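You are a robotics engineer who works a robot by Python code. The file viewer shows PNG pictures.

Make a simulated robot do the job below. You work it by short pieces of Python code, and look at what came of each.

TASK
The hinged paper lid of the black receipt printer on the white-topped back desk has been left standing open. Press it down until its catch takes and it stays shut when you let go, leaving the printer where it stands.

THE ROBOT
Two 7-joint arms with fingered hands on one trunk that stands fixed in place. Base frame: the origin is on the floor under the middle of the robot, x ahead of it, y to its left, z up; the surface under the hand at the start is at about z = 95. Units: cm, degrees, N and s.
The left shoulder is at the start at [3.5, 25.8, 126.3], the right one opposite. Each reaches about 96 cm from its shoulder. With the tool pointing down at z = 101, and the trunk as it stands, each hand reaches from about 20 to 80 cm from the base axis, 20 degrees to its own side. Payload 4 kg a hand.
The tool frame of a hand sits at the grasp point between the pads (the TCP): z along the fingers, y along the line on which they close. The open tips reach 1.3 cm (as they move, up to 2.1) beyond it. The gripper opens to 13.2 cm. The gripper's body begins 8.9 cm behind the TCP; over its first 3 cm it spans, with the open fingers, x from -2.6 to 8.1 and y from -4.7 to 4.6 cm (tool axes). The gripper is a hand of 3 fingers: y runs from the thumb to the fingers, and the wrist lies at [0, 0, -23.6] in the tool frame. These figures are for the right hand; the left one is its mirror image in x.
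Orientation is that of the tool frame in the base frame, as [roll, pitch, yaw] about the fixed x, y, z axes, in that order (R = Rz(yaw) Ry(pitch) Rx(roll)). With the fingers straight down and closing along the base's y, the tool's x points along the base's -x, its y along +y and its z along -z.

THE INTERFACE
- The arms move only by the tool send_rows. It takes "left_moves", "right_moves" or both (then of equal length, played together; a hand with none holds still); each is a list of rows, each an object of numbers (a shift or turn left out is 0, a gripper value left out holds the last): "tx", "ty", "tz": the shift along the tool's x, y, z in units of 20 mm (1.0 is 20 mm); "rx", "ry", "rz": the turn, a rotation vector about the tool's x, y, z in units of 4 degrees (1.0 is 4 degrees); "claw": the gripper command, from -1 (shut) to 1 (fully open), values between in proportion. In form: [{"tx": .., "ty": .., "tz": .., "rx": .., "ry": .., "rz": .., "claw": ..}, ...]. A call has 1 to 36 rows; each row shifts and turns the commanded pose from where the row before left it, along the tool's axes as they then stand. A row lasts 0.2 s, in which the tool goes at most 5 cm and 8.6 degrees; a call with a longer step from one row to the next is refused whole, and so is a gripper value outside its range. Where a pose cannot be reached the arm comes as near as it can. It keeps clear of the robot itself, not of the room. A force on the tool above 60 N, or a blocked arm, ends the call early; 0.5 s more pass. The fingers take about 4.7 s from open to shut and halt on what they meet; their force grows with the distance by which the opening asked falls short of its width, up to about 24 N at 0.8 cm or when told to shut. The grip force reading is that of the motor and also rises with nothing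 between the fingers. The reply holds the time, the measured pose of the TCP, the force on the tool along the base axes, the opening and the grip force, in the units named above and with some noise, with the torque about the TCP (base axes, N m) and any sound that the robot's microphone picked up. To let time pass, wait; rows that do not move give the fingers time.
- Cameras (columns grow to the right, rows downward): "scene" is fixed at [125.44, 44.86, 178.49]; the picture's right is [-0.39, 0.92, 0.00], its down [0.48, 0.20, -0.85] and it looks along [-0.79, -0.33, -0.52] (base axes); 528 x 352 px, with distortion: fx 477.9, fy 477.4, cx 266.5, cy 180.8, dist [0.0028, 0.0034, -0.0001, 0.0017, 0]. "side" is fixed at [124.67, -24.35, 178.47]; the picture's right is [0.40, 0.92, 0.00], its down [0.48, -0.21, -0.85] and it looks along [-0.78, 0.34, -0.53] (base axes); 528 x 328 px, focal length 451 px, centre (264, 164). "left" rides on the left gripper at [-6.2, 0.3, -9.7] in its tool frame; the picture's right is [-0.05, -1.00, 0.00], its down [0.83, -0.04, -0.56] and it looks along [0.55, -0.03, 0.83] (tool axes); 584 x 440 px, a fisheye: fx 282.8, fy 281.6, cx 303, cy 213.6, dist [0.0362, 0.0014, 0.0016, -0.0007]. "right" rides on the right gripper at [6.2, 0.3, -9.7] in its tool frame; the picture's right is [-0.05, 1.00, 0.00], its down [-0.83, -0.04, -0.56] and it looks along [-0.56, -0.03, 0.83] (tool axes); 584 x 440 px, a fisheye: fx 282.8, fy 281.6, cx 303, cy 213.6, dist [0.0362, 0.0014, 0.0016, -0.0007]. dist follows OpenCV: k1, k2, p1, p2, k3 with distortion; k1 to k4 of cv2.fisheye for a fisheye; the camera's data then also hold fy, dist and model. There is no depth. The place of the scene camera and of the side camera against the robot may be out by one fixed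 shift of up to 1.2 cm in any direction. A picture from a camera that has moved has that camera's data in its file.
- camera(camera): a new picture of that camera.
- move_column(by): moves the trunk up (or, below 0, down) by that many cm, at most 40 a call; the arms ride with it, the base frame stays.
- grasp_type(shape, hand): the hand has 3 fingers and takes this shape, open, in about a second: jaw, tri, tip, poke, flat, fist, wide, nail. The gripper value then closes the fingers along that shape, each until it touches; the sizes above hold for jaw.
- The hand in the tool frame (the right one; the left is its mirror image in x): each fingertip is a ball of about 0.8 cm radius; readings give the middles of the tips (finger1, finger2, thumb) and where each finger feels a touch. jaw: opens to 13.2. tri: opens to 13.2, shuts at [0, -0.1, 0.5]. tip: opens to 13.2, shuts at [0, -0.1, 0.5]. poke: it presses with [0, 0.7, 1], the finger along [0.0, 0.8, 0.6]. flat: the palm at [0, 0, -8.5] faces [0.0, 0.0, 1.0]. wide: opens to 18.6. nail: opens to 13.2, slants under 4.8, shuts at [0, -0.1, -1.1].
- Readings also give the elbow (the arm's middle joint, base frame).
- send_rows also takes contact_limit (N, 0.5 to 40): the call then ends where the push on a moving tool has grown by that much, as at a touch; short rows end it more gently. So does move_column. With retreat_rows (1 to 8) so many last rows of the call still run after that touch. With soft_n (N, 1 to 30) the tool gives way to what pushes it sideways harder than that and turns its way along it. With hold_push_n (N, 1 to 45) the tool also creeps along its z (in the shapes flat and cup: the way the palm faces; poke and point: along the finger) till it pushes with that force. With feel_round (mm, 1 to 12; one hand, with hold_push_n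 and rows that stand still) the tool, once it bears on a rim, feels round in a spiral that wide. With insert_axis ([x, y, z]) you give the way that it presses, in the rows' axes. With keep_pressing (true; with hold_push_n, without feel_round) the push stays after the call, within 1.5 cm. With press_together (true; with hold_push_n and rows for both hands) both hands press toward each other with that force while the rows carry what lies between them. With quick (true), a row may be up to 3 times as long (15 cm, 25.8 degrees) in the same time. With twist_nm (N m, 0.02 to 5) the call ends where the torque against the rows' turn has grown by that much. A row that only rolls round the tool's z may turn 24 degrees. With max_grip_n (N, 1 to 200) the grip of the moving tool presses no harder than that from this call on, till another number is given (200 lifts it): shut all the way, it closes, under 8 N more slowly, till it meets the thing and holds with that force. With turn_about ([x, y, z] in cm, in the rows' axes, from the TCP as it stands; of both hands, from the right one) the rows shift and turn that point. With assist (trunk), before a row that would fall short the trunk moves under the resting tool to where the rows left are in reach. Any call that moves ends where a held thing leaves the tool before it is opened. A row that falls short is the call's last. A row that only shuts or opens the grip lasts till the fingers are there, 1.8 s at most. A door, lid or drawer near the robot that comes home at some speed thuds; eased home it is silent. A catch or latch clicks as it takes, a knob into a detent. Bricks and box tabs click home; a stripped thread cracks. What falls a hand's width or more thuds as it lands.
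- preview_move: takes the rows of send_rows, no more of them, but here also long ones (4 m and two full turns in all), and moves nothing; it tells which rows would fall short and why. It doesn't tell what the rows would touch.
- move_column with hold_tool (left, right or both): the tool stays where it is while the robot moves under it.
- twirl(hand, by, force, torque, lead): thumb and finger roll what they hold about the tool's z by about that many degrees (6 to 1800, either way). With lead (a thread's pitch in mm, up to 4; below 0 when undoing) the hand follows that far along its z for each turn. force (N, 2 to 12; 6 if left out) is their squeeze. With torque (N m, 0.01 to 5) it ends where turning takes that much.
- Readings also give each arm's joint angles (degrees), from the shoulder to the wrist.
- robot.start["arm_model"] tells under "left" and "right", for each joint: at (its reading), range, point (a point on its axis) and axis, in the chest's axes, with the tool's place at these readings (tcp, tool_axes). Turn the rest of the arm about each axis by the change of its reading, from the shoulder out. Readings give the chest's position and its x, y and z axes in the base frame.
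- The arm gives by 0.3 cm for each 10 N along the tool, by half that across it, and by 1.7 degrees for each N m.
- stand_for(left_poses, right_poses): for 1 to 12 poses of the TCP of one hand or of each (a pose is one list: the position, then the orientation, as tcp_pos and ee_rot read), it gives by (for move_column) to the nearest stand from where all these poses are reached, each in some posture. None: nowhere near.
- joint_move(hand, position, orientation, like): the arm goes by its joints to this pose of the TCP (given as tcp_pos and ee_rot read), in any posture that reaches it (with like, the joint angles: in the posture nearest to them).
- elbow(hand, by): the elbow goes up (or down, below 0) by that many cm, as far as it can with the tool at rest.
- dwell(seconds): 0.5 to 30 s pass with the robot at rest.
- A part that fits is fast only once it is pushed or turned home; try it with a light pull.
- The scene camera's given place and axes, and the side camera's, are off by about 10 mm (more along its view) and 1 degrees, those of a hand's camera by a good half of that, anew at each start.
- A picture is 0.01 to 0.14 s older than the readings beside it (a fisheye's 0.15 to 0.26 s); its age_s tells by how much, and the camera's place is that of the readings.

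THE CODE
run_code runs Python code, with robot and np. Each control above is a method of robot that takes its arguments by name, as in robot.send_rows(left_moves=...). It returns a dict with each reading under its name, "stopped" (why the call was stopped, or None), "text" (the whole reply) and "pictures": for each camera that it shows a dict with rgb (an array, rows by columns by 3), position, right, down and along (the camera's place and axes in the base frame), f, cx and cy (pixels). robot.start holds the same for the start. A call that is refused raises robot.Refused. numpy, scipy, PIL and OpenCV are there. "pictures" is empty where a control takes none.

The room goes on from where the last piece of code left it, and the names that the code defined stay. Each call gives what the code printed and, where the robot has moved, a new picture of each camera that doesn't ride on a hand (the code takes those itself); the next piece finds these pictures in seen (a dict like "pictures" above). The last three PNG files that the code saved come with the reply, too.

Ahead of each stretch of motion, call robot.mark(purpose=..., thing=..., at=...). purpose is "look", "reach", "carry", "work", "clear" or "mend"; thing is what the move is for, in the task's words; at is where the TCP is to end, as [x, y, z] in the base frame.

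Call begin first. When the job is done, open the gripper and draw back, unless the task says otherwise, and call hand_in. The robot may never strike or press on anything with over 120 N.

Request:
begin()

```text
The code runs in /workdir/runs/start0.
t: 0.0
left_tcp_pos: [46.11, 32.02, 131.62]
left_ee_rot: [-179.9, 0.1, 180.0]
left_wrist_force: [0.8, -0.1, 0.1]
left_ft_torque: [-0.03, 0.02, 0.01]
left_opening: 13.2
left_finger_force: 0.1
left_shape: jaw
left_fingertips: [[-1.23, 7.41, 0.56], [1.21, 7.42, 0.49], [0.01, -7.51, 0.37]]
left_joint angles: [-7.5, 136.1, 38.0, 105.9, 138.5, -92.9, 128.1]
left_elbow: [11.19, 47.96, 150.95]
right_tcp_pos: [48.09, -9.53, 140.03]
right_ee_rot: [-180.0, -0.1, 179.9]
right_wrist_force: [0.2, 0.3, 0.3]
right_ft_torque: [0.0, 0.04, 0.01]
right_opening: 13.17
right_finger_force: 0.1
right_shape: jaw
right_fingertips: [[1.22, 7.46, 0.49], [-1.22, 7.37, 0.47], [-0.02, -7.51, 0.38]]
right_joint angles: [132.2, 25.9, -81.0, 86.1, 125.3, -115.1, -18.8]
right_elbow: [28.48, -38.14, 146.16]
trunk travel left (down, up): [-29.2, 17.0]
chest position: [-0.09, -0.09, 126.54]
chest axes: [[0.9969, -0.0001, -0.0783], [0.0, 1.0, -0.0008], [0.0783, 0.0008, 0.9969]]
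at 0 s; pictures: scene, side
```

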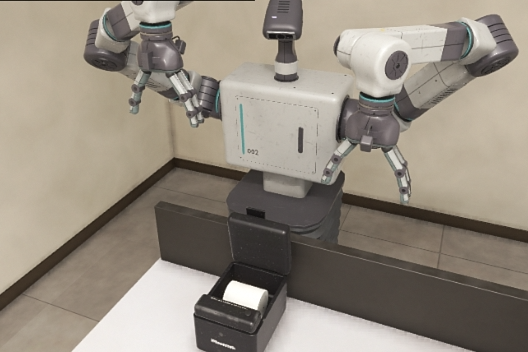

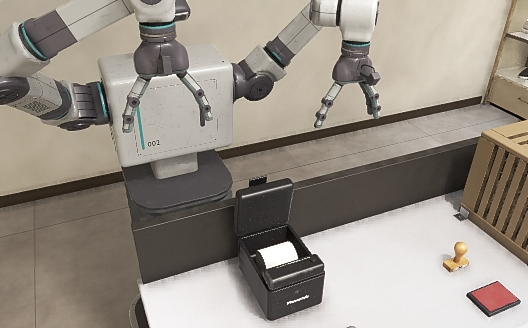

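```python
from PIL import Image
import cv2
print(robot.start.keys())
P={}
for c in ['scene','side','left','right']:
    r=robot.camera(camera=c)
    p=r['pictures'][c]; P[c]=p
    print(c,{k:v for k,v in p.items() if k!='rgb'})
def crop(p,box,s,name):
    im=Image.fromarray(p['rgb']).crop(box); im=im.resize((im.width*s,im.height*s),Image.BICUBIC); im.save(name); return im
a=crop(P['scene'],(170,190,330,352),6,'a.png')
b=crop(P['side'],(200,166,360,328),6,'b.png')
Image.fromarray(np.hstack([P['left']['rgb'],P['right']['rgb']])).save('c.png')
print(robot.start['arm_model'])
```

```text
dict_keys(['stopped', 'text', 't', 'left_tcp_pos', 'left_ee_rot', 'left_wrist_force', 'left_ft_torque', 'left_opening', 'left_finger_force', 'left_shape', 'left_fingertips', 'left_joint angles', 'left_elbow', 'right_tcp_pos', 'right_ee_rot', 'right_wrist_force', 'right_ft_torque', 'right_opening', 'right_finger_force', 'right_shape', 'right_fingertips', 'right_joint angles', 'right_elbow', 'trunk travel left (down, up)', 'chest position', 'chest axes', 'pictures', 'arm_model'])
scene {'position': array([125.44,  44.86, 178.49]), 'right': array([-0.3865,  0.9223,  0.    ]), 'down': array([ 0.4784,  0.2005, -0.855 ]), 'along': array([-0.7885, -0.3304, -0.5187]), 'f': 477.9, 'cx': 266.5, 'cy': 180.8, 'fy': 477.4, 'dist': array([ 0.0028,  0.0034, -0.0001,  0.0017,  0.    ]), 'model': 'radial', 'age_s': 0.068}
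side {'position': array([124.67, -24.35, 178.47]), 'right': array([0.3963, 0.9181, 0.    ]), 'down': array([ 0.4849, -0.2093, -0.8492]), 'along': array([-0.7796,  0.3365, -0.5281]), 'f': 450.6, 'cx': 264.0, 'cy': 164.0, 'age_s': 0.04}
left {'position': array([ 52.31,  32.35, 141.42]), 'right': array([ 5.190e-02, -9.987e-01,  6.000e-04]), 'down': array([-0.8311, -0.0428,  0.5546]), 'along': array([-0.5538, -0.0292, -0.8321]), 'f': 282.8, 'cx': 303.0, 'cy': 213.6, 'fy': 281.6, 'dist': array([ 0.0362,  0.0014,  0.0016, -0.0007]), 'model': 'fisheye', 'age_s': 0.158}
right {'position': array([ 41.72,  -9.19, 149.84]), 'right': array([ 5.290e-02,  9.986e-01, -3.000e-04]), 'down': array([ 0.8307, -0.0439,  0.555 ]), 'along': array([ 0.5542, -0.0297, -0.8319]), 'f': 282.8, 'cx': 303.0, 'cy': 213.6, 'fy': 281.6, 'dist': array([ 0.0362,  0.0014,  0.0016, -0.0007]), 'model': 'fisheye', 'age_s': 0.173}
{'left': {'at': [-7.55, 136.11, 38.04, 105.87, 138.47, -92.94, 128.13], 'range': [[-66.0, 170.0], [-23.0, 147.0], [-147.0, 147.0], [2.0, 144.0], [-164.0, 164.0], [-115.0, 115.0], [-172.0, 172.0]], 'point': [[3.62, 18.37, 0.08], [3.62, 25.72, 0.09], [4.56, 32.78, 7.38], [9.39, 47.85, 25.4], [19.67, 42.21, 29.2], [43.4, 31.72, 32.42], [43.85, 31.72, 26.94]], 'axis': [[0.0001, -1.0, -0.0008], [0.9917, 0.0002, -0.1284], [-0.0925, -0.6927, -0.7152], [0.5409, 0.5681, -0.6202], [-0.7788, 0.6168, -0.1142], [-0.6155, -0.7865, -0.0503], [-0.0808, -0.0005, 0.9967]], 'slides': [False, False, False, False, False, False, False], 'tcp': [45.31, 31.73, 8.87], 'tool_axes': [[-0.9967, 0.0001, -0.0808], [0.0001, 1.0, 0.0006], [0.0808, 0.0005, -0.9967]]}, 'right': {'at': [132.21, 25.92, -80.97, 86.06, 125.31, -115.15, -18.83], 'range': [[-66.0, 170.0], [-23.0, 147.0], [-147.0, 147.0], [2.0, 144.0], [-164.0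, 164.0], [-115.0, 115.0], [-172.0, 172.0]], 'point': [[3.62, -18.56, 0.05], [3.62, -25.92, 0.05], [10.39, -30.37, 6.22], [26.85, -37.98, 21.91], [31.97, -29.35, 29.07], [44.65, -9.79, 40.92], [45.09, -9.78, 35.43]], 'axis': [[0.0001, -1.0, -0.0008], [0.6741, 0.0006, -0.7387], [0.6644, -0.4375, 0.606], [-0.7164, -0.1418, 0.6831], [0.2581, 0.8558, 0.4483], [0.943, -0.324, 0.0755], [0.0803, 0.0013, -0.9968]], 'slides': [False, False, False, False, False, False, False], 'tcp': [46.55, -9.75, 17.36], 'tool_axes': [[-0.9968, 0.0012, -0.0803], [0.0011, 1.0, 0.0014], [0.0803, 0.0013, -0.9968]]}}
at 0 s; pictures: a.png, b.png, c.png
```

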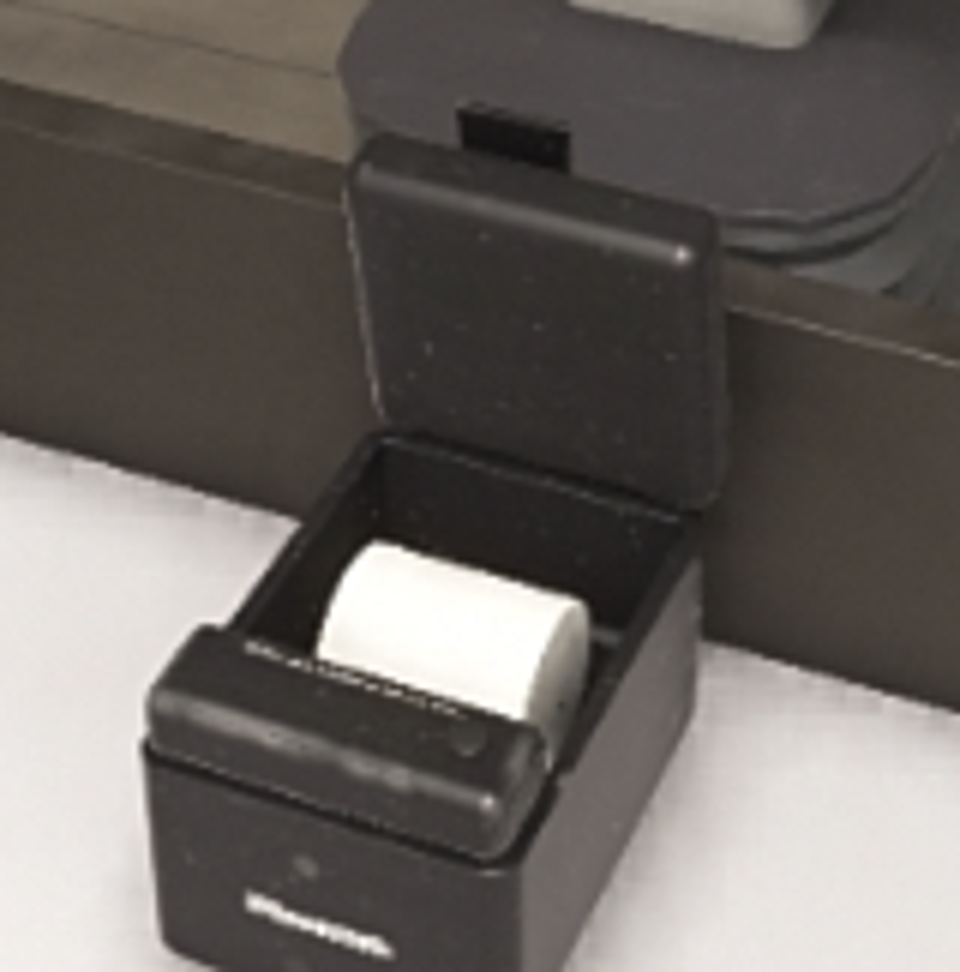

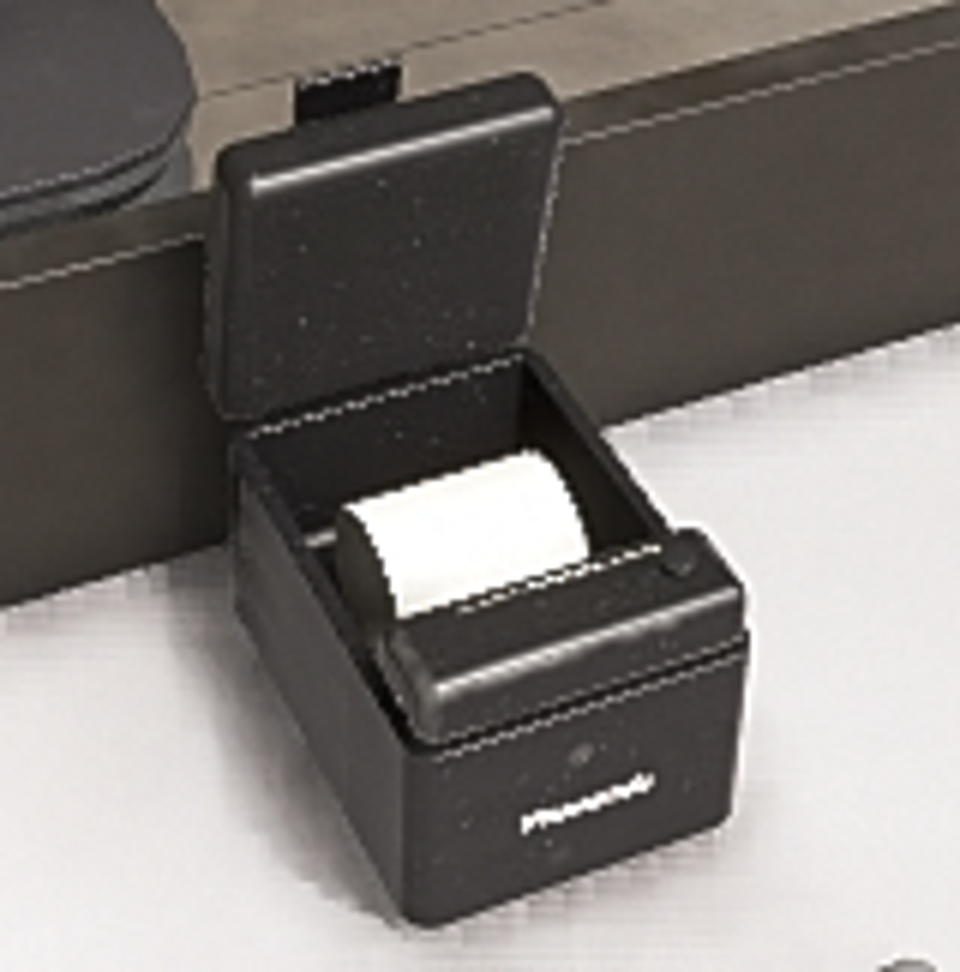

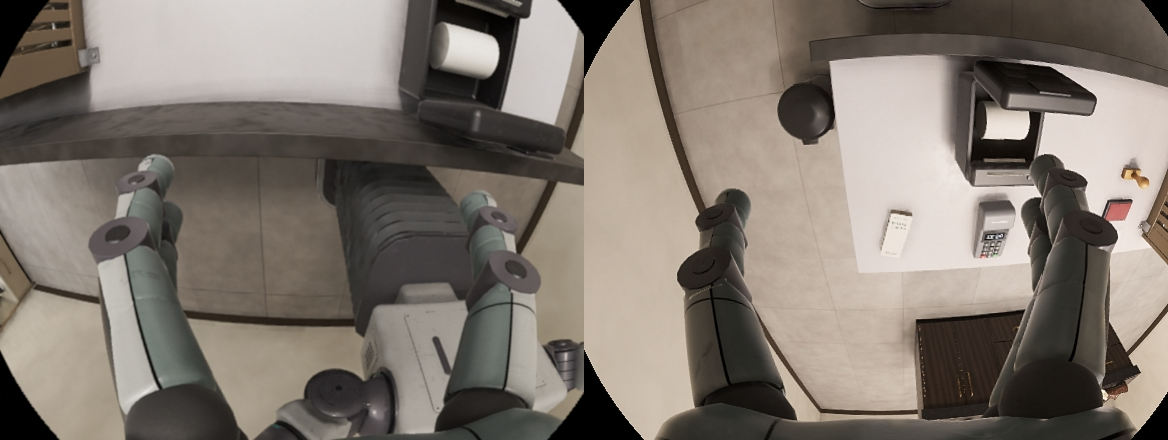

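```python
def ray(p,u,v):
    f=p['f']; fy=p.get('fy',f); K=np.array([[f,0,p['cx']],[0,fy,p['cy']],[0,0,1.]])
    pt=np.array([[[u,v]]],float)
    if p.get('model')=='fisheye': x,y=cv2.fisheye.undistortPoints(pt,K,np.array(p['dist']))[0,0]
    elif 'dist' in p: x,y=cv2.undistortPoints(pt,K,np.array(p['dist']))[0,0]
    else: x,y=(u-p['cx'])/f,(v-p['cy'])/fy
    d=x*p['right']+y*p['down']+p['along']; return np.array(p['position']),d/np.linalg.norm(d)
def proj(p,X):
    X=np.atleast_2d(np.array(X,float))-p['position']; C=np.stack([X@p['right'],X@p['down'],X@p['along']],1)
    f=p['f']; fy=p.get('fy',f); K=np.array([[f,0,p['cx']],[0,fy,p['cy']],[0,0,1.]])
    if p.get('model')=='fisheye': return cv2.fisheye.projectPoints(C[None],np.zeros(3),np.zeros(3),K,np.array(p['dist']))[0][0]
    return cv2.projectPoints(C,np.zeros(3),np.zeros(3),K,np.array(p.get('dist',np.zeros(5))))[0][:,0]
def tri(obs):
    A=np.zeros((3,3));b=np.zeros(3);R=[]
    for p,u,v in obs:
        o,d=ray(p,u,v);M=np.eye(3)-np.outer(d,d);A+=M;b+=M@o;R.append((o,M))
    X=np.linalg.solve(A,b);return X.round(2),[round(float(np.linalg.norm(M@(X-o))),2) for o,M in R]
def onz(p,u,v,z):
    o,d=ray(p,u,v);return (o+d*(z-o[2])/d[2]).round(2)
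sa=lambda u,v:(P['scene'],170+u/6-.5,190+v/6-.5)
sb=lambda u,v:(P['side'],200+u/6-.5,166+v/6-.5)
pts={'tab -y top':((460,106),(296,78)),'tab +y top':((570,125),(402,60)),
'lid top -y inner':((362,172),(250,187)),'lid top +y inner':((686,256),(548,115)),
'body rear -y':((372,435),(238,437)),'body rear +y':((700,520),(528,350)),
'body front -y top':((143,745),(415,760)),'body front +y top':((515,875),(748,635)),
'button':((467,738),(680,565)),'logo dot':((305,865),(581,752)),'front bottom -y':((165,955),(420,925)),
'roll +y top':((580,600),(540,452)),'roll -y top':((375,542),(342,505))}
for k,(a_,b_) in pts.items(): print(k,*tri([sa(*a_),sb(*b_)]))
def gcrop(p,box,s,name,g=0.6):
    a=(255*(p['rgb']/255.)**g).astype(np.uint8)
    im=Image.fromarray(a).crop(box); im=im.resize((im.width*s,im.height*s),Image.BICUBIC); im.save(name); return im
gcrop(P['left'],(384,0,584,180),5,'a.png')
gcrop(P['right'],(350,20,530,200),6,'b.png')
```

```text
tab -y top [ 45.17   6.66 119.64] [1.65, 1.65]
tab +y top [ 45.12  11.02 119.6 ] [1.38, 1.38]
lid top -y inner [ 47.64   3.72 117.21] [1.46, 1.46]
lid top +y inner [ 47.21  16.46 116.76] [1.46, 1.46]
body rear -y [ 46.81   3.27 103.99] [1.74, 1.74]
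body rear +y [ 45.77  16.83 103.36] [1.7, 1.7]
body front -y top [ 64.65   3.18 103.7 ] [1.48, 1.48]
body front +y top [ 64.11  17.22 103.29] [1.8, 1.8]
button [ 62.6   14.75 106.84] [1.5, 1.5]
logo dot [ 65.14   9.75 101.42] [1.72, 1.72]
front bottom -y [64.92  3.61 94.18] [2.06, 2.06]
roll +y top [ 51.9   14.38 103.6 ] [1.61, 1.61]
roll -y top [ 51.71   5.83 103.46] [1.78, 1.78]
at 0 s; pictures: a.png, b.png
```

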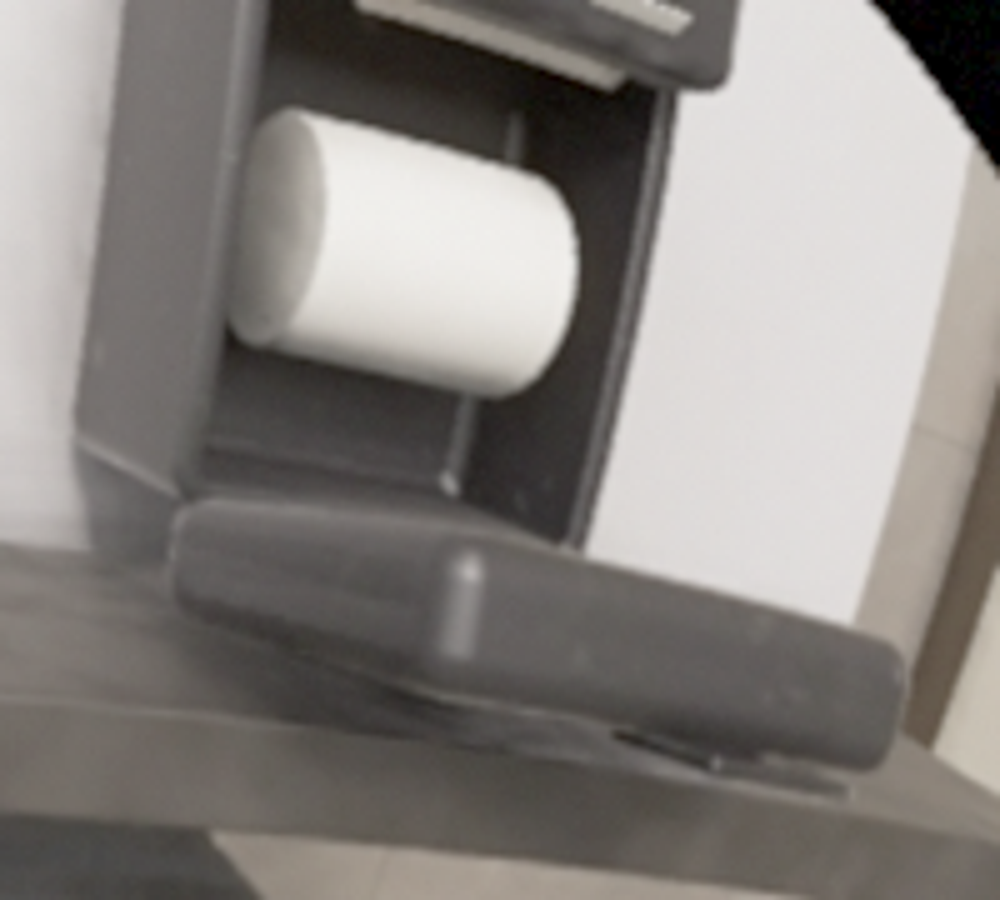

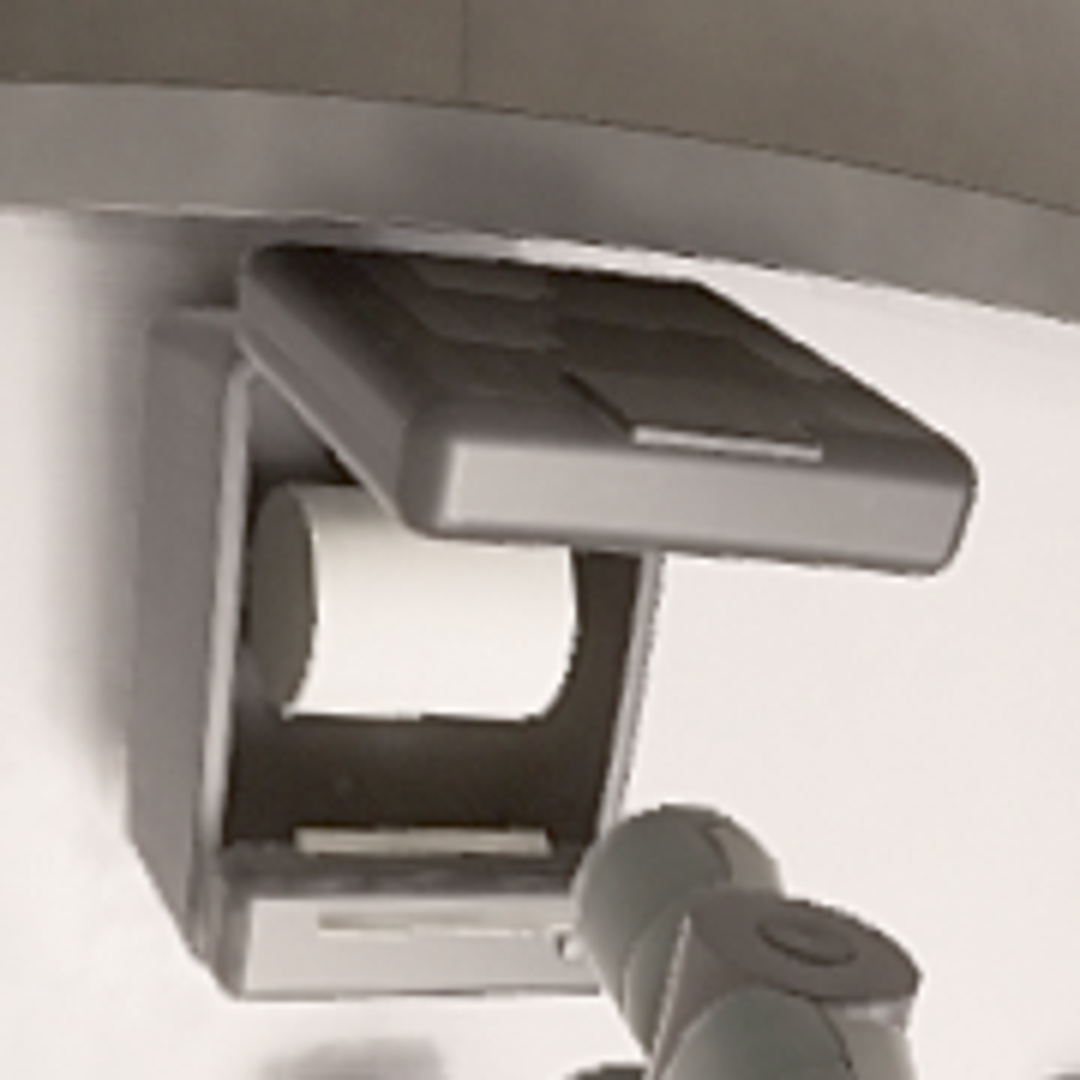

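```python
sl=lambda u,v:(P['left'],384+u/5-.5,v/5-.5)
sr=lambda u,v:(P['right'],350+u/6-.5,20+v/6-.5)
print('tab -y',tri([sl(848,790),sr(636,437)]))
print('tab +y',tri([sl(716,765),sr(822,453)]))
print('bar -y',tri([sl(615,88),sr(298,832)]))
print('bar +y',tri([sl(358,8),sr(548,832)]))
from scipy.spatial.transform import Rotation as Rot
def RM(e): return Rot.from_euler('xyz',e,degrees=True).as_matrix()
S=robot.start
tips={h:np.array(S[h+'_tcp_pos'])+np.array(S[h+'_fingertips'])@RM(S[h+'_ee_rot']).T for h in['left','right']}
from PIL import ImageDraw
def over(p,box,s,X,name=None,g=0.7,col='red'):
    a=(255*(p['rgb']/255.)**g).astype(np.uint8)
    im=Image.fromarray(a).crop(box); im=im.resize((im.width*s,im.height*s),Image.BICUBIC)
    d=ImageDraw.Draw(im)
    for u,v in proj(p,X):
        u=(u+.5-box[0])*s;v=(v+.5-box[1])*s;d.ellipse([u-3,v-3,u+3,v+3],fill=col)
    if name: im.save(name)
    return im
T=np.vstack([tips['left'],tips['right']]);print(T)
over(P['scene'],(110,70,430,220),5,T,'a.png')
over(P['side'],(100,70,400,150),5,T,'b.png')
```

```text
tab -y (array([ 46.37,   7.06, 120.7 ]), [0.21, 0.21])
tab +y (array([ 46.31,  11.16, 120.77]), [0.22, 0.22])
bar -y (array([ 60.66,   6.34, 105.99]), [0.31, 0.31])
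bar +y (array([ 60.58,  14.34, 105.99]), [0.22, 0.22])
[[ 47.34099808  39.42901133 131.0492156 ]
 [ 44.90087966  39.43913349 131.11493933]
 [ 46.10062291  24.50936567 131.26309107]
 [ 46.88216866  -2.06788057 139.54213005]
 [ 49.32203905  -2.16213909 139.55787142]
 [ 48.0962293  -17.04002231 139.64996567]]
at 0 s; pictures: a.png, b.png
```

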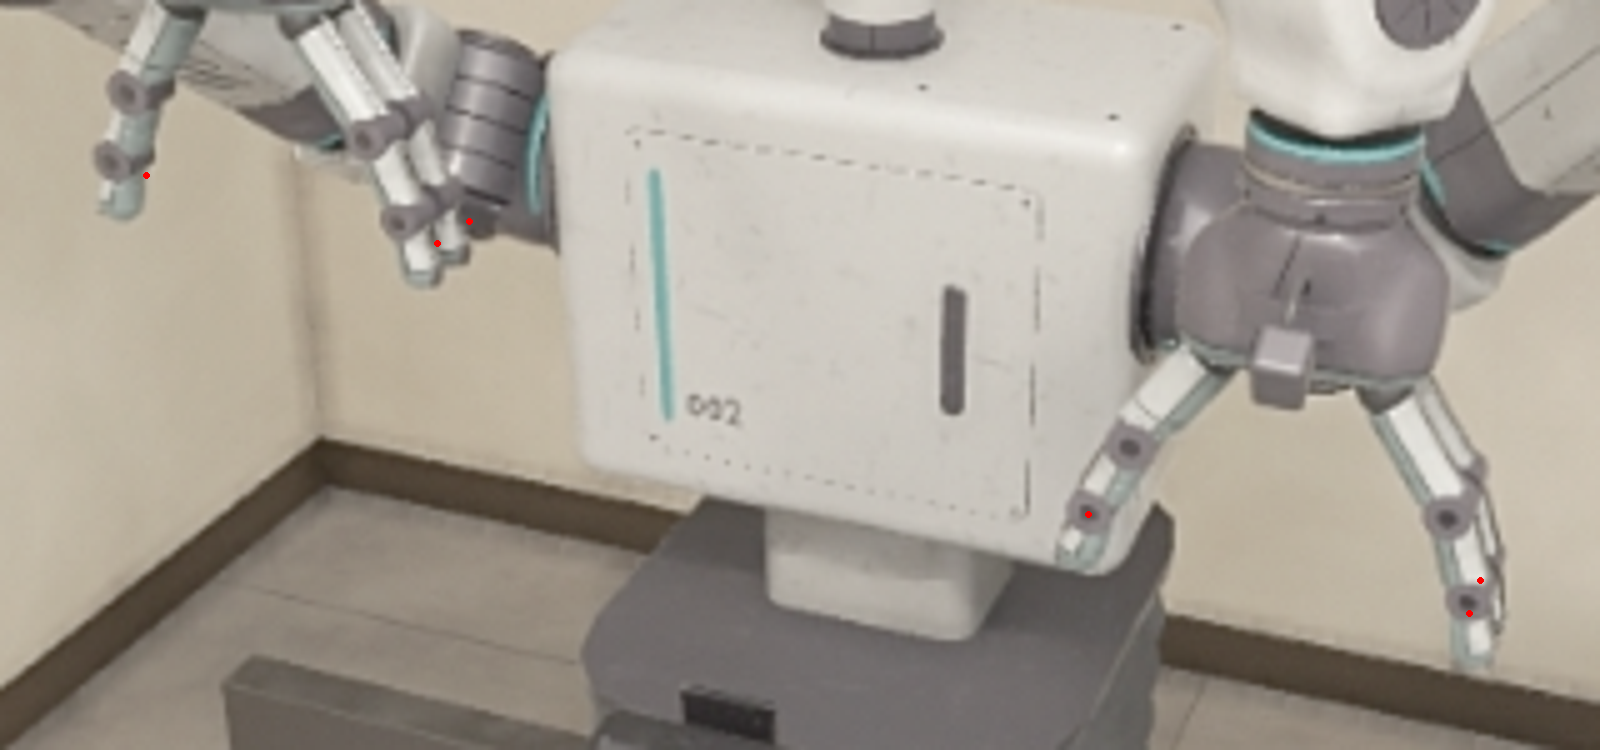

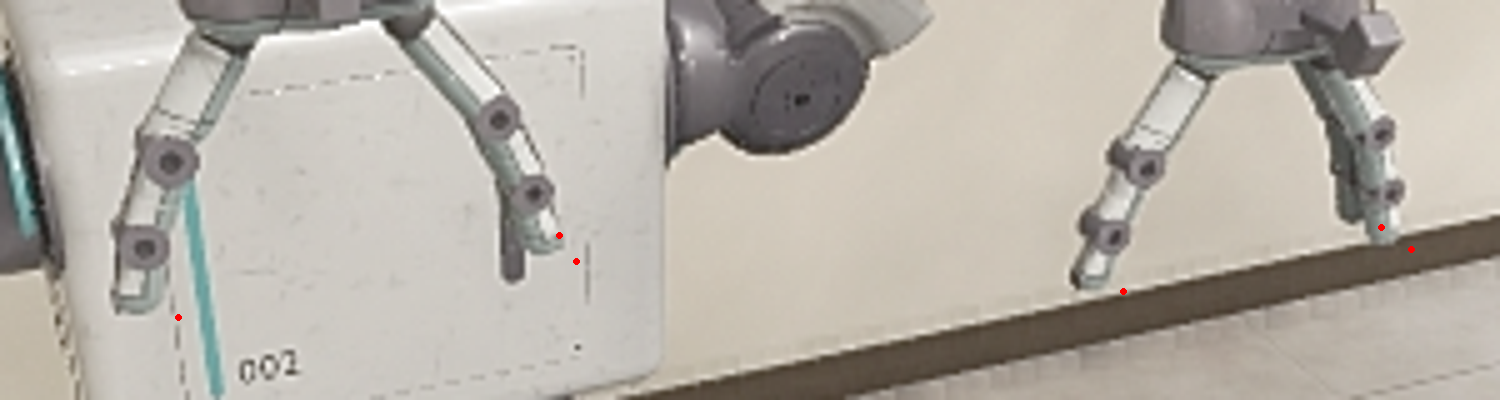

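```python
from scipy.optimize import least_squares
fa=lambda u,v:('scene',110+u/5-.5,70+v/5-.5); fb=lambda u,v:('side',100+u/5-.5,70+v/5-.5)
A=lambda u,v:('scene',)+sa(u,v)[1:];B=lambda u,v:('side',)+sb(u,v)[1:];L=lambda u,v:('left',)+sl(u,v)[1:];R_=lambda u,v:('right',)+sr(u,v)[1:]
known=[(T[0],fa(1472,654)),(T[2],fa(1080,553)),(T[3],fa(452,248)),(T[4],fa(423,270)),(T[5],fa(122,201)),
(T[0],fb(1381,228)),(T[1],fb(1352,206)),(T[2],fb(1089,273)),(T[4],fb(543,236)),(T[5],fb(139,294))]
obs={k:[A(*a_),B(*b_)] for k,(a_,b_) in pts.items() if k in['tab -y top','tab +y top','button','logo dot','body rear -y','body rear +y']}
obs['tab -y top']+=[L(848,790),R_(636,437)];obs['tab +y top']+=[L(716,765),R_(822,453)]
obs['button']+=[R_(572,945)];obs['body rear -y']+=[R_(236,368)];obs['body rear +y']+=[L(180,490)]
obs['bar -y']=[L(615,88),R_(298,832)];obs['bar +y']=[L(358,8),R_(548,832)]
obs['tear -y']=[A(245,645),B(460,607),R_(318,925),L(690,20)]
cams=['scene','side','left','right'];keys=list(obs)
def adj(p,x):
    q=dict(p);Rr=Rot.from_rotvec(np.radians(x[3:])).as_matrix();q['position']=p['position']+x[:3]
    for k in['right','down','along']:q[k]=Rr@p[k]
    return q
X0=[tri([(P[c],u,v) for c,u,v in obs[k]])[0] for k in keys]
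def res(x):
    Q={c:adj(P[c],x[6*i:6*i+6]) for i,c in enumerate(cams)};r=[]
    for i,c in enumerate(cams):
        s=1 if i<2 else .4; r+=list(x[6*i:6*i+6]/s)
    for X,(c,u,v) in known: r+=list((proj(Q[c],X)[0]-[u,v])/.7)
    for j,k in enumerate(keys):
        for c,u,v in obs[k]: r+=list((proj(Q[c],x[24+3*j:27+3*j])[0]-[u,v])/(1.5 if 'body' in k else .7))
    return np.array(r)
sol=least_squares(res,np.r_[np.zeros(24),np.ravel(X0)],loss='soft_l1')
x=sol.x;print(x[:24].reshape(4,6).round(2),np.sqrt(np.mean(sol.fun**2)))
CX={c:x[6*i:6*i+6] for i,c in enumerate(cams)}
Q={c:adj(P[c],CX[c]) for c in cams}
for j,k in enumerate(keys):print(k,x[24+3*j:27+3*j].round(2))
t2=lambda *o:tri([(Q[c],u,v) for c,u,v in o])
for k,(a_,b_) in pts.items(): print(' ',k,*t2(A(*a_),B(*b_)))
print('tab bottom -y/+y', t2(R_(565,372),L(750,762)))
gcrop(P['scene'],(140,190,300,290),6,'a.png');gcrop(P['side'],(115,190,275,300),6,'b.png');gcrop(P['right'],(210,20,410,100),6,'c.png')
```

```text
[[-1.51 -0.96 -0.5   0.19  0.67 -0.27]
 [-0.08  0.29 -0.43  0.19 -0.5  -0.57]
 [-0.26  0.46 -0.04  0.28  0.12 -0.09]
 [ 0.02  0.11  0.21  0.15 -0.12  0.21]] 0.47265696733873797
tab -y top [ 46.23   7.54 120.55]
tab +y top [ 46.18  11.71 120.65]
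body rear -y [ 47.41   4.19 105.06]
body rear +y [ 46.98  17.36 104.93]
button [ 63.23  15.25 108.09]
logo dot [ 65.53  10.36 102.62]
bar -y [ 60.59   6.82 105.78]
bar +y [ 60.47  14.88 105.86]
tear -y [ 62.42   6.79 108.46]
  tab -y top [ 46.03   7.47 120.53] [0.18, 0.18]
  tab +y top [ 46.15  11.74 120.6 ] [0.09, 0.09]
  lid top -y inner [ 48.39   4.57 118.11] [0.03, 0.03]
  lid top +y inner [ 48.31  17.03 117.9 ] [0.06, 0.06]
  body rear -y [ 47.52   4.14 105.12] [0.08, 0.08]
  body rear +y [ 46.84  17.41 104.78] [0.0, 0.0]
  body front -y top [ 64.96   3.93 104.76] [0.16, 0.16]
  body front +y top [ 64.66  17.68 104.58] [0.13, 0.13]
  button [ 63.2   15.28 108.07] [0.12, 0.12]
  logo dot [ 65.53  10.36 102.61] [0.04, 0.04]
  front bottom -y [65.14  4.34 95.33] [0.3, 0.3]
  roll +y top [ 52.76  14.98 104.94] [0.06, 0.06]
  roll -y top [ 52.34   6.62 104.62] [0.12, 0.12]
tab bottom -y/+y (array([ 45.52,   7.47, 117.49]), [0.01, 0.01])
at 0 s; pictures: a.png, b.png, c.png
```

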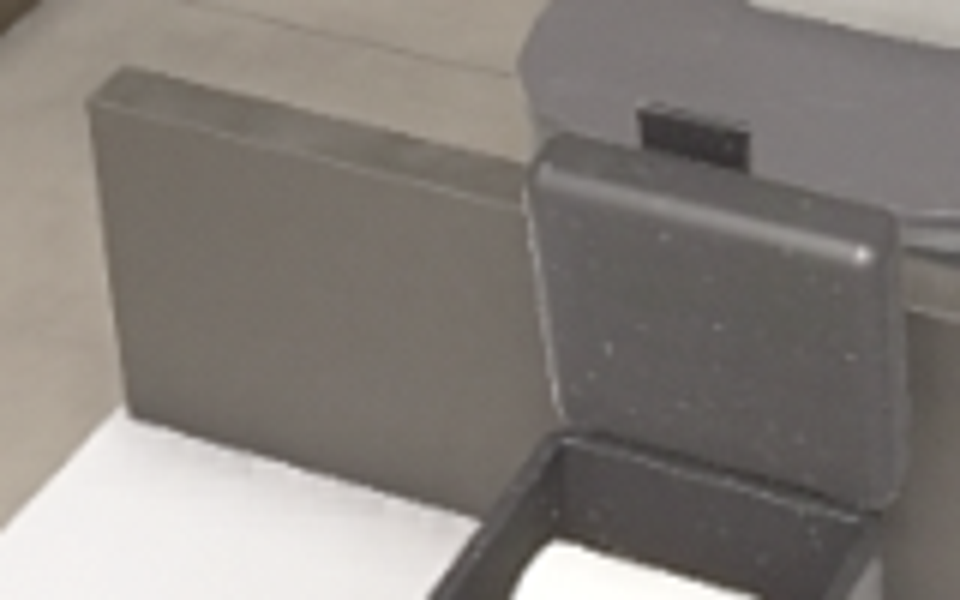

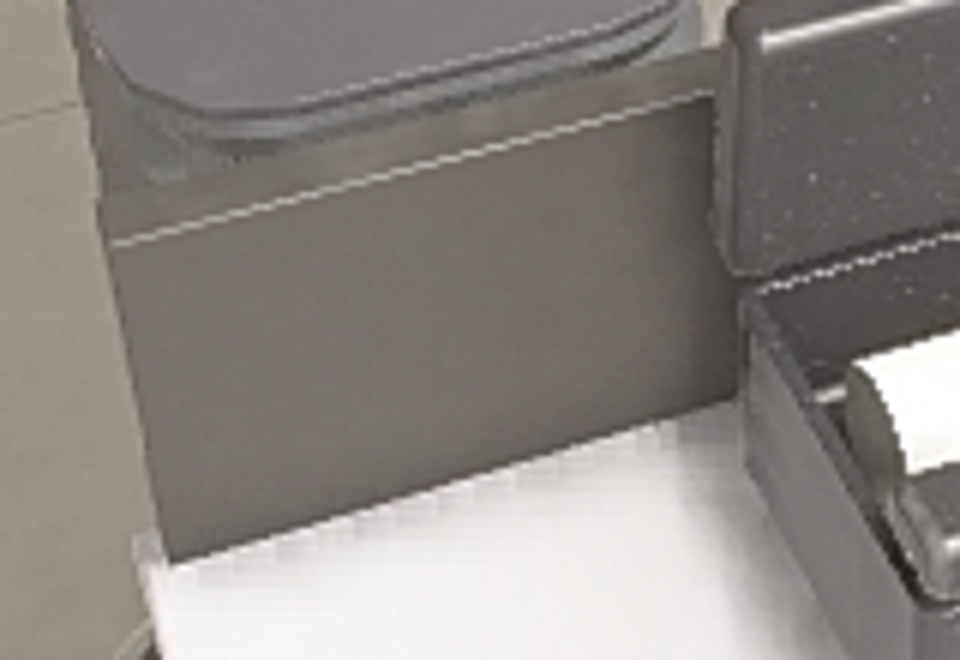

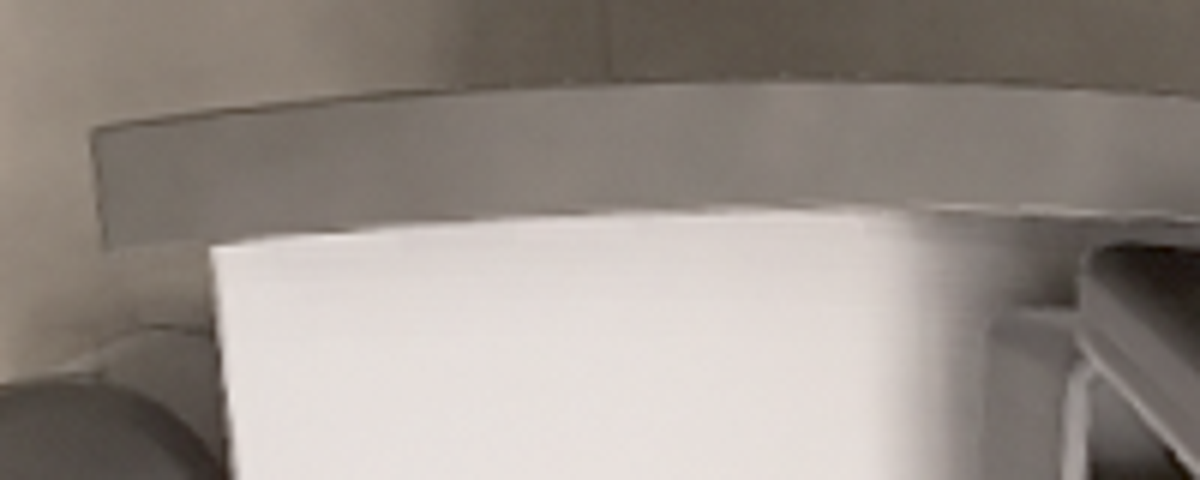

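```python
wa=lambda u,v:('scene',140+u/6-.5,190+v/6-.5);wb=lambda u,v:('side',115+u/6-.5,190+v/6-.5);wc=lambda u,v:('right',210+u/6-.5,20+v/6-.5)
print('wall front',t2(wa(90,103),wb(110,247),wc(104,248)));print('wall back',t2(wa(122,68),wb(100,200),wc(92,131)))
print('wall foot',t2(wa(130,415),wb(172,565)))
def ony(p,u,v,y):
    o,d=ray(p,u,v);return (o+d*(y-o[1])/d[1]).round(2)
for uv in [(243,265),(243,335),(405,395),(405,510),(222,860),(245,900),(240,990),(210,960)]:
    print(uv,ony(Q['right'],*R_(*uv)[1:],4.0))
def box(hx,hz,ang,l0,l1,t0,t1,y0,y1):
    a=np.radians(ang);u=np.array([np.cos(a),0,np.sin(a)]);n=np.array([-np.sin(a),0,np.cos(a)]);H=np.array([hx,0,hz]);X=[]
    for s in np.linspace(0,1,12):
        for l in(l0,l1):
            for t in(t0,t1):X.append(H+l*u+t*n+[0,y0+(y1-y0)*s,0])
        for y in(y0,y1):
            for t in(t0,t1):X.append(H+(l0+(l1-l0)*s)*u+t*n+[0,y,0])
    return np.array(X)
Xb=box(46.6,105.2,80,0,13.6,0,2.9,3.9,17.7)
ims=[over(Q['right'],(350,20,530,200),4,Xb),over(Q['left'],(404,0,584,180),4,Xb)]
Image.fromarray(np.hstack([np.array(i) for i in ims])).save('a.png')
ims=[over(Q['scene'],(170,190,330,352),4,Xb),over(Q['side'],(200,166,360,328),4,Xb)]
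Image.fromarray(np.hstack([np.array(i) for i in ims])).save('b.png')
```

```text
wall front (array([ 42.89, -19.11, 111.71]), [0.18, 0.21, 0.13])
wall back (array([ 40.34, -19.05, 111.96]), [0.28, 0.21, 0.18])
wall foot (array([ 43.01, -19.19,  95.11]), [0.18, 0.18])
(243, 265) [ 44.55   4.   106.12]
(243, 335) [ 46.35   4.   106.35]
(405, 395) [ 46.19   4.   117.59]
(405, 510) [ 48.41   4.   118.09]
(222, 860) [ 60.61   4.   107.66]
(245, 900) [ 60.71   4.   110.09]
(240, 990) [ 63.2    4.   110.53]
(210, 960) [ 63.85   4.   107.46]
at 0 s; pictures: a.png, b.png
```

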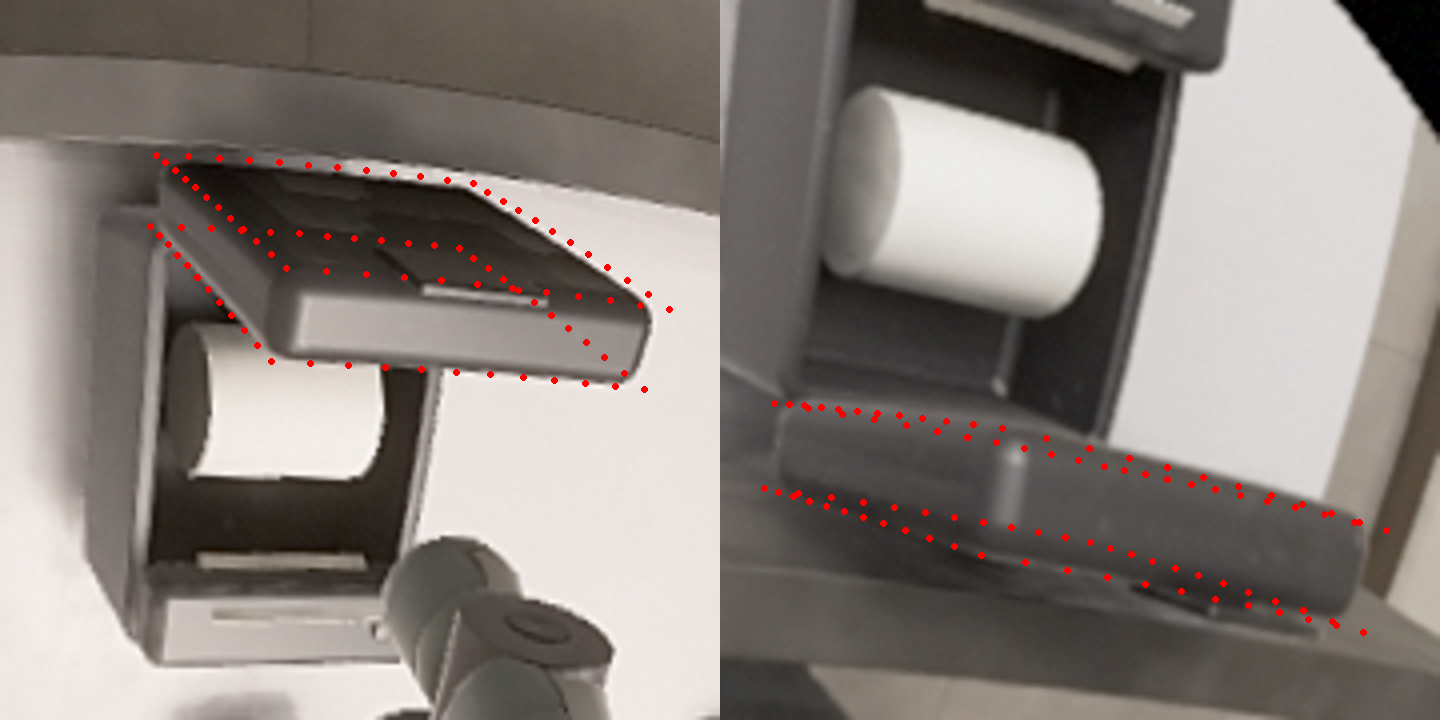

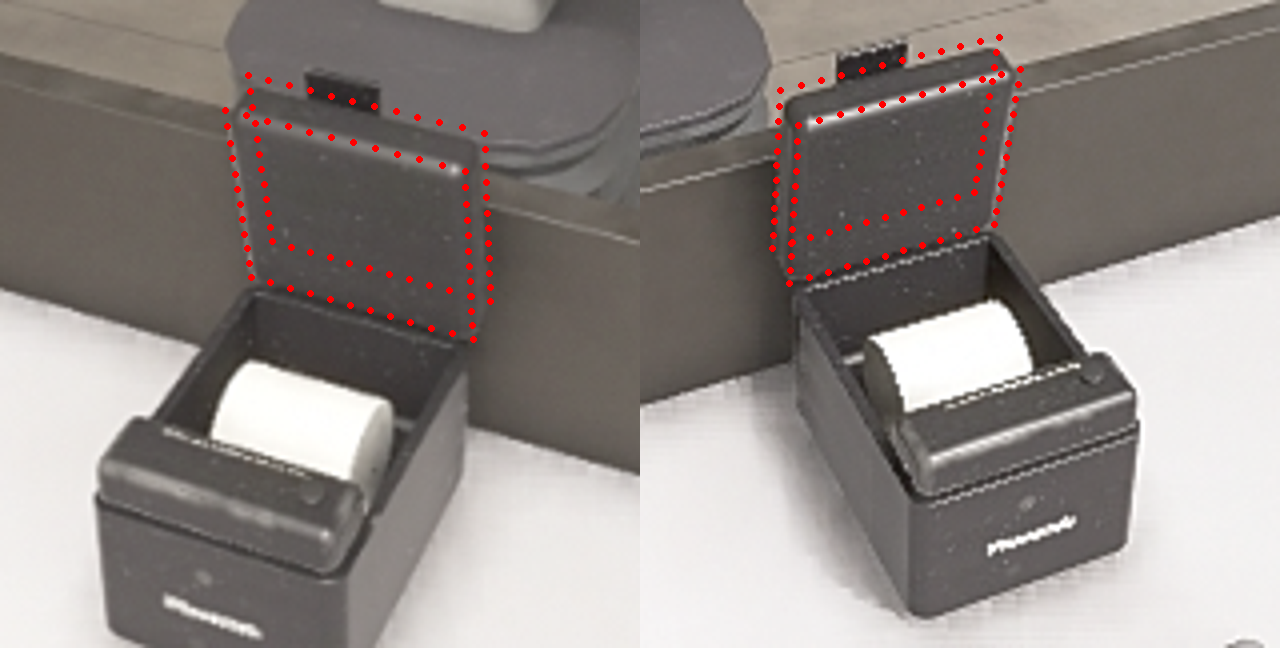

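```python
def mkrows(p0,R0,poses,claw=None):
    rows=[];p,Rm=np.array(p0,float),R0
    for q,Rq in poses:
        t=Rm.T@(q-p)/2; r=np.degrees(Rot.from_matrix(Rm.T@Rq).as_rotvec())/4
        d=dict(tx=t[0],ty=t[1],tz=t[2],rx=r[0],ry=r[1],rz=r[2]);d={k:float(v) for k,v in d.items()}
        if claw is not None:d['claw']=claw
        rows.append(d);p,Rm=np.array(q,float),Rq
    return rows
def Rt(t):
    t=np.radians(t);return np.array([[-np.cos(t),0,-np.sin(t)],[0,1,0],[np.sin(t),0,-np.cos(t)]]).T
H=np.array([46.7,10.8,105.2]);TIPS=np.array([[1.2,.8,.5],[-1.2,.8,.5],[0,-.9,.4]])
def lidpose(ang,gap=0,l=10.4):
    a=np.radians(ang);u=np.array([np.cos(a),0,np.sin(a)]);n=np.array([-np.sin(a),0,np.cos(a)])
    Rm=Rt(20*np.clip(ang/80,0,1));W=TIPS@Rm.T
    ll=11.0-W[1]@u   # front fingertip 11 cm from the hinge
    return H+ll*u+(2.8+.8+gap-(W@n).min())*n,Rm
p0=np.array(S['left_tcp_pos']);R0=RM(S['left_ee_rot'])
pe,Re=lidpose(80,1.5);print(pe)
from scipy.spatial.transform import Slerp
def bez(p0,c1,c2,p1,R0,R1,n):
    sl_=Slerp([0,1],Rot.from_matrix([R0,R1]));out=[]
    for i in range(1,n+1):
        s=i/n;s=s*s*(3-2*s)*.7+.3*s
        out.append(((1-s)**3*p0+3*(1-s)**2*s*c1+3*(1-s)*s*s*c2+s**3*p1,sl_(min(s,1)).as_matrix()))
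    return out
app=bez(p0,np.array([42,24,129.]),np.array([40.5,12.5,122.]),pe,R0,Re,22)
arc=[lidpose(a) for a in np.linspace(80,0,11)]
print(np.round([a[0] for a in app[::3]],1));print(np.round([a[0] for a in arc],1))
print(robot.preview_move(left_moves=mkrows(p0,R0,app+arc,-1))['text'])
```

```text
[ 42.2889692   10.8        116.97791313]
[[ 45.9  31.6 131.5]
 [ 44.8  29.1 130.5]
 [ 43.4  25.2 128.8]
 [ 42.3  20.6 126.2]
 [ 41.6  16.2 123.2]
 [ 41.6  13.  120.3]
 [ 41.9  11.4 118.2]
 [ 42.3  10.8 117. ]]
[[ 43.8  10.8 116.7]
 [ 45.4  10.8 116.9]
 [ 47.   10.8 116.8]
 [ 48.6  10.8 116.5]
 [ 50.1  10.8 116. ]
 [ 51.5  10.8 115.3]
 [ 52.9  10.8 114.4]
 [ 54.   10.8 113.3]
 [ 55.   10.8 112.1]
 [ 55.9  10.8 110.8]
 [ 56.5  10.8 109.3]]
left hand would fall short: row 20, 22, 33 (row 20: joint 2, 7 at its end (1 is at the shoulder); short by 0.5 cm and 1.0 degrees; another posture of the arm reaches the last pose; with assist the robot looks for a place from which the rows are in reach)
left fingertips at the last pose, as now bent (base frame): [[57.6, 18.0, 108.9], [55.2, 18.0, 108.9], [56.4, 3.1, 109.0]]
at 0 s; pictures: scene, side
```

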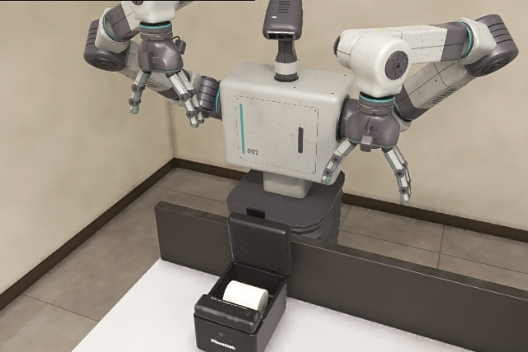

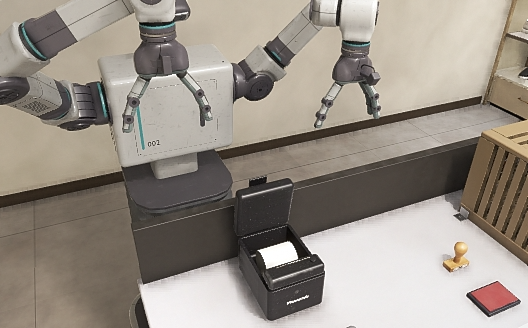

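```python
p0r=np.array(S['right_tcp_pos']);R0r=RM(S['right_ee_rot'])
appr=bez(p0r,np.array([43,-2,133.]),np.array([40.5,10,125.]),pe,R0r,Re,22)
print(np.round([a[0] for a in appr[::3]],1))
deep=[(arc[-1][0]-[0,0,1.5],arc[-1][1])]
r=robot.preview_move(right_moves=mkrows(p0r,R0r,appr+arc+deep,-1));print(r['text']);print([k for k in r])
print(robot.preview_move(right_moves=mkrows(p0r,R0r,appr,-1))['text'])
```

```text
[[ 47.8  -9.1 139.7]
 [ 46.4  -6.8 137.6]
 [ 44.6  -2.9 134.3]
 [ 43.    1.6 130.3]
 [ 42.    5.9 126. ]
 [ 41.7   9.  122. ]
 [ 42.   10.4 118.8]
 [ 42.3  10.8 117. ]]
every row is in reach
right fingertips at the last pose, as now bent (base frame): [[55.2, 18.1, 107.4], [57.6, 18.1, 107.4], [56.4, 3.2, 107.5]]
['stopped', 'text', 'every row is in reach', 'right fingertips at the last pose, as now bent (base frame)', 'pictures']
every row is in reach
right fingertips at the last pose, as now bent (base frame): [[41.2, 18.1, 116.2], [43.5, 18.1, 117.0], [42.3, 3.2, 116.7]]
at 0 s; pictures: scene, side
```

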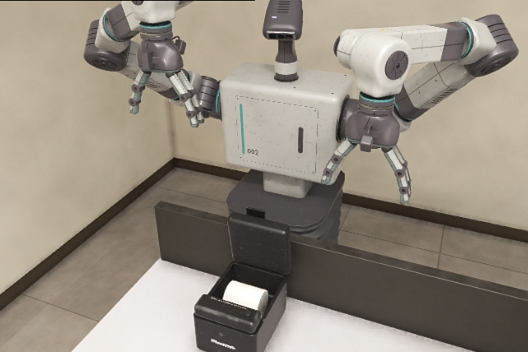

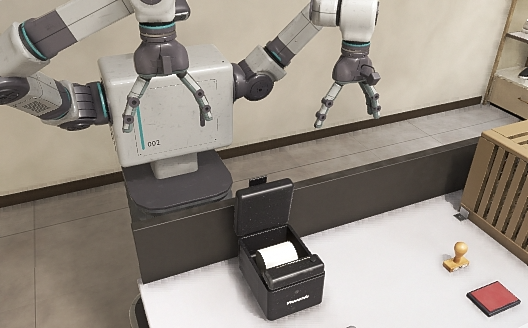

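```python
robot.mark(purpose='reach',thing='paper lid of the receipt printer',at=[float(v) for v in pe.round(1)])
r=robot.send_rows(right_moves=mkrows(p0r,R0r,appr,-1));print(r['text'])
pr=robot.camera(camera='right')['pictures']['right'];pl=robot.camera(camera='left')['pictures']['left']
over(adj(pr,CX['right']),(0,0,584,440),2,Xb,'a.png');gcrop(pl,(334,0,584,300),3,'b.png')
```

```text
t: 5.7
left_tcp_pos: [46.14, 32.03, 131.61]
left_ee_rot: [-179.9, 0.0, 180.0]
left_wrist_force: [0.6, 0.4, -0.7]
left_ft_torque: [-0.02, -0.01, 0.02]
left_opening: 13.2
left_finger_force: 0.1
left_shape: jaw
left_fingertips: [[-1.23, 7.41, 0.56], [1.21, 7.42, 0.49], [0.01, -7.51, 0.37]]
left_joint angles: [-7.8, 136.3, 38.1, 105.8, 138.5, -92.8, 128.1]
left_elbow: [11.3, 48.08, 151.19]
right_tcp_pos: [42.22, 10.62, 116.92]
right_ee_rot: [179.8, 19.7, 179.8]
right_wrist_force: [0.5, 0.3, 0.1]
right_ft_torque: [0.02, 0.0, 0.02]
right_opening: 0.02
right_finger_force: 16.8
right_shape: jaw
right_fingertips: [[1.23, 0.48, 0.47], [-1.22, 0.44, 0.56], [0.02, -0.74, 0.37]]
right_joint angles: [131.9, 7.6, -99.4, 115.0, 103.3, -76.3, 14.5]
right_elbow: [31.0, -26.98, 146.86]
right joints allow a turn about the tool's z of: [180.0, -180.0]
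trunk travel left (down, up): [-29.2, 17.0]
chest position: [-0.14, 0.22, 126.58]
chest axes: [[0.997, -0.0001, -0.0774], [0.0, 1.0, -0.0015], [0.0774, 0.0015, 0.997]]
at 6 s; pictures: scene, side, a.png, b.png
```

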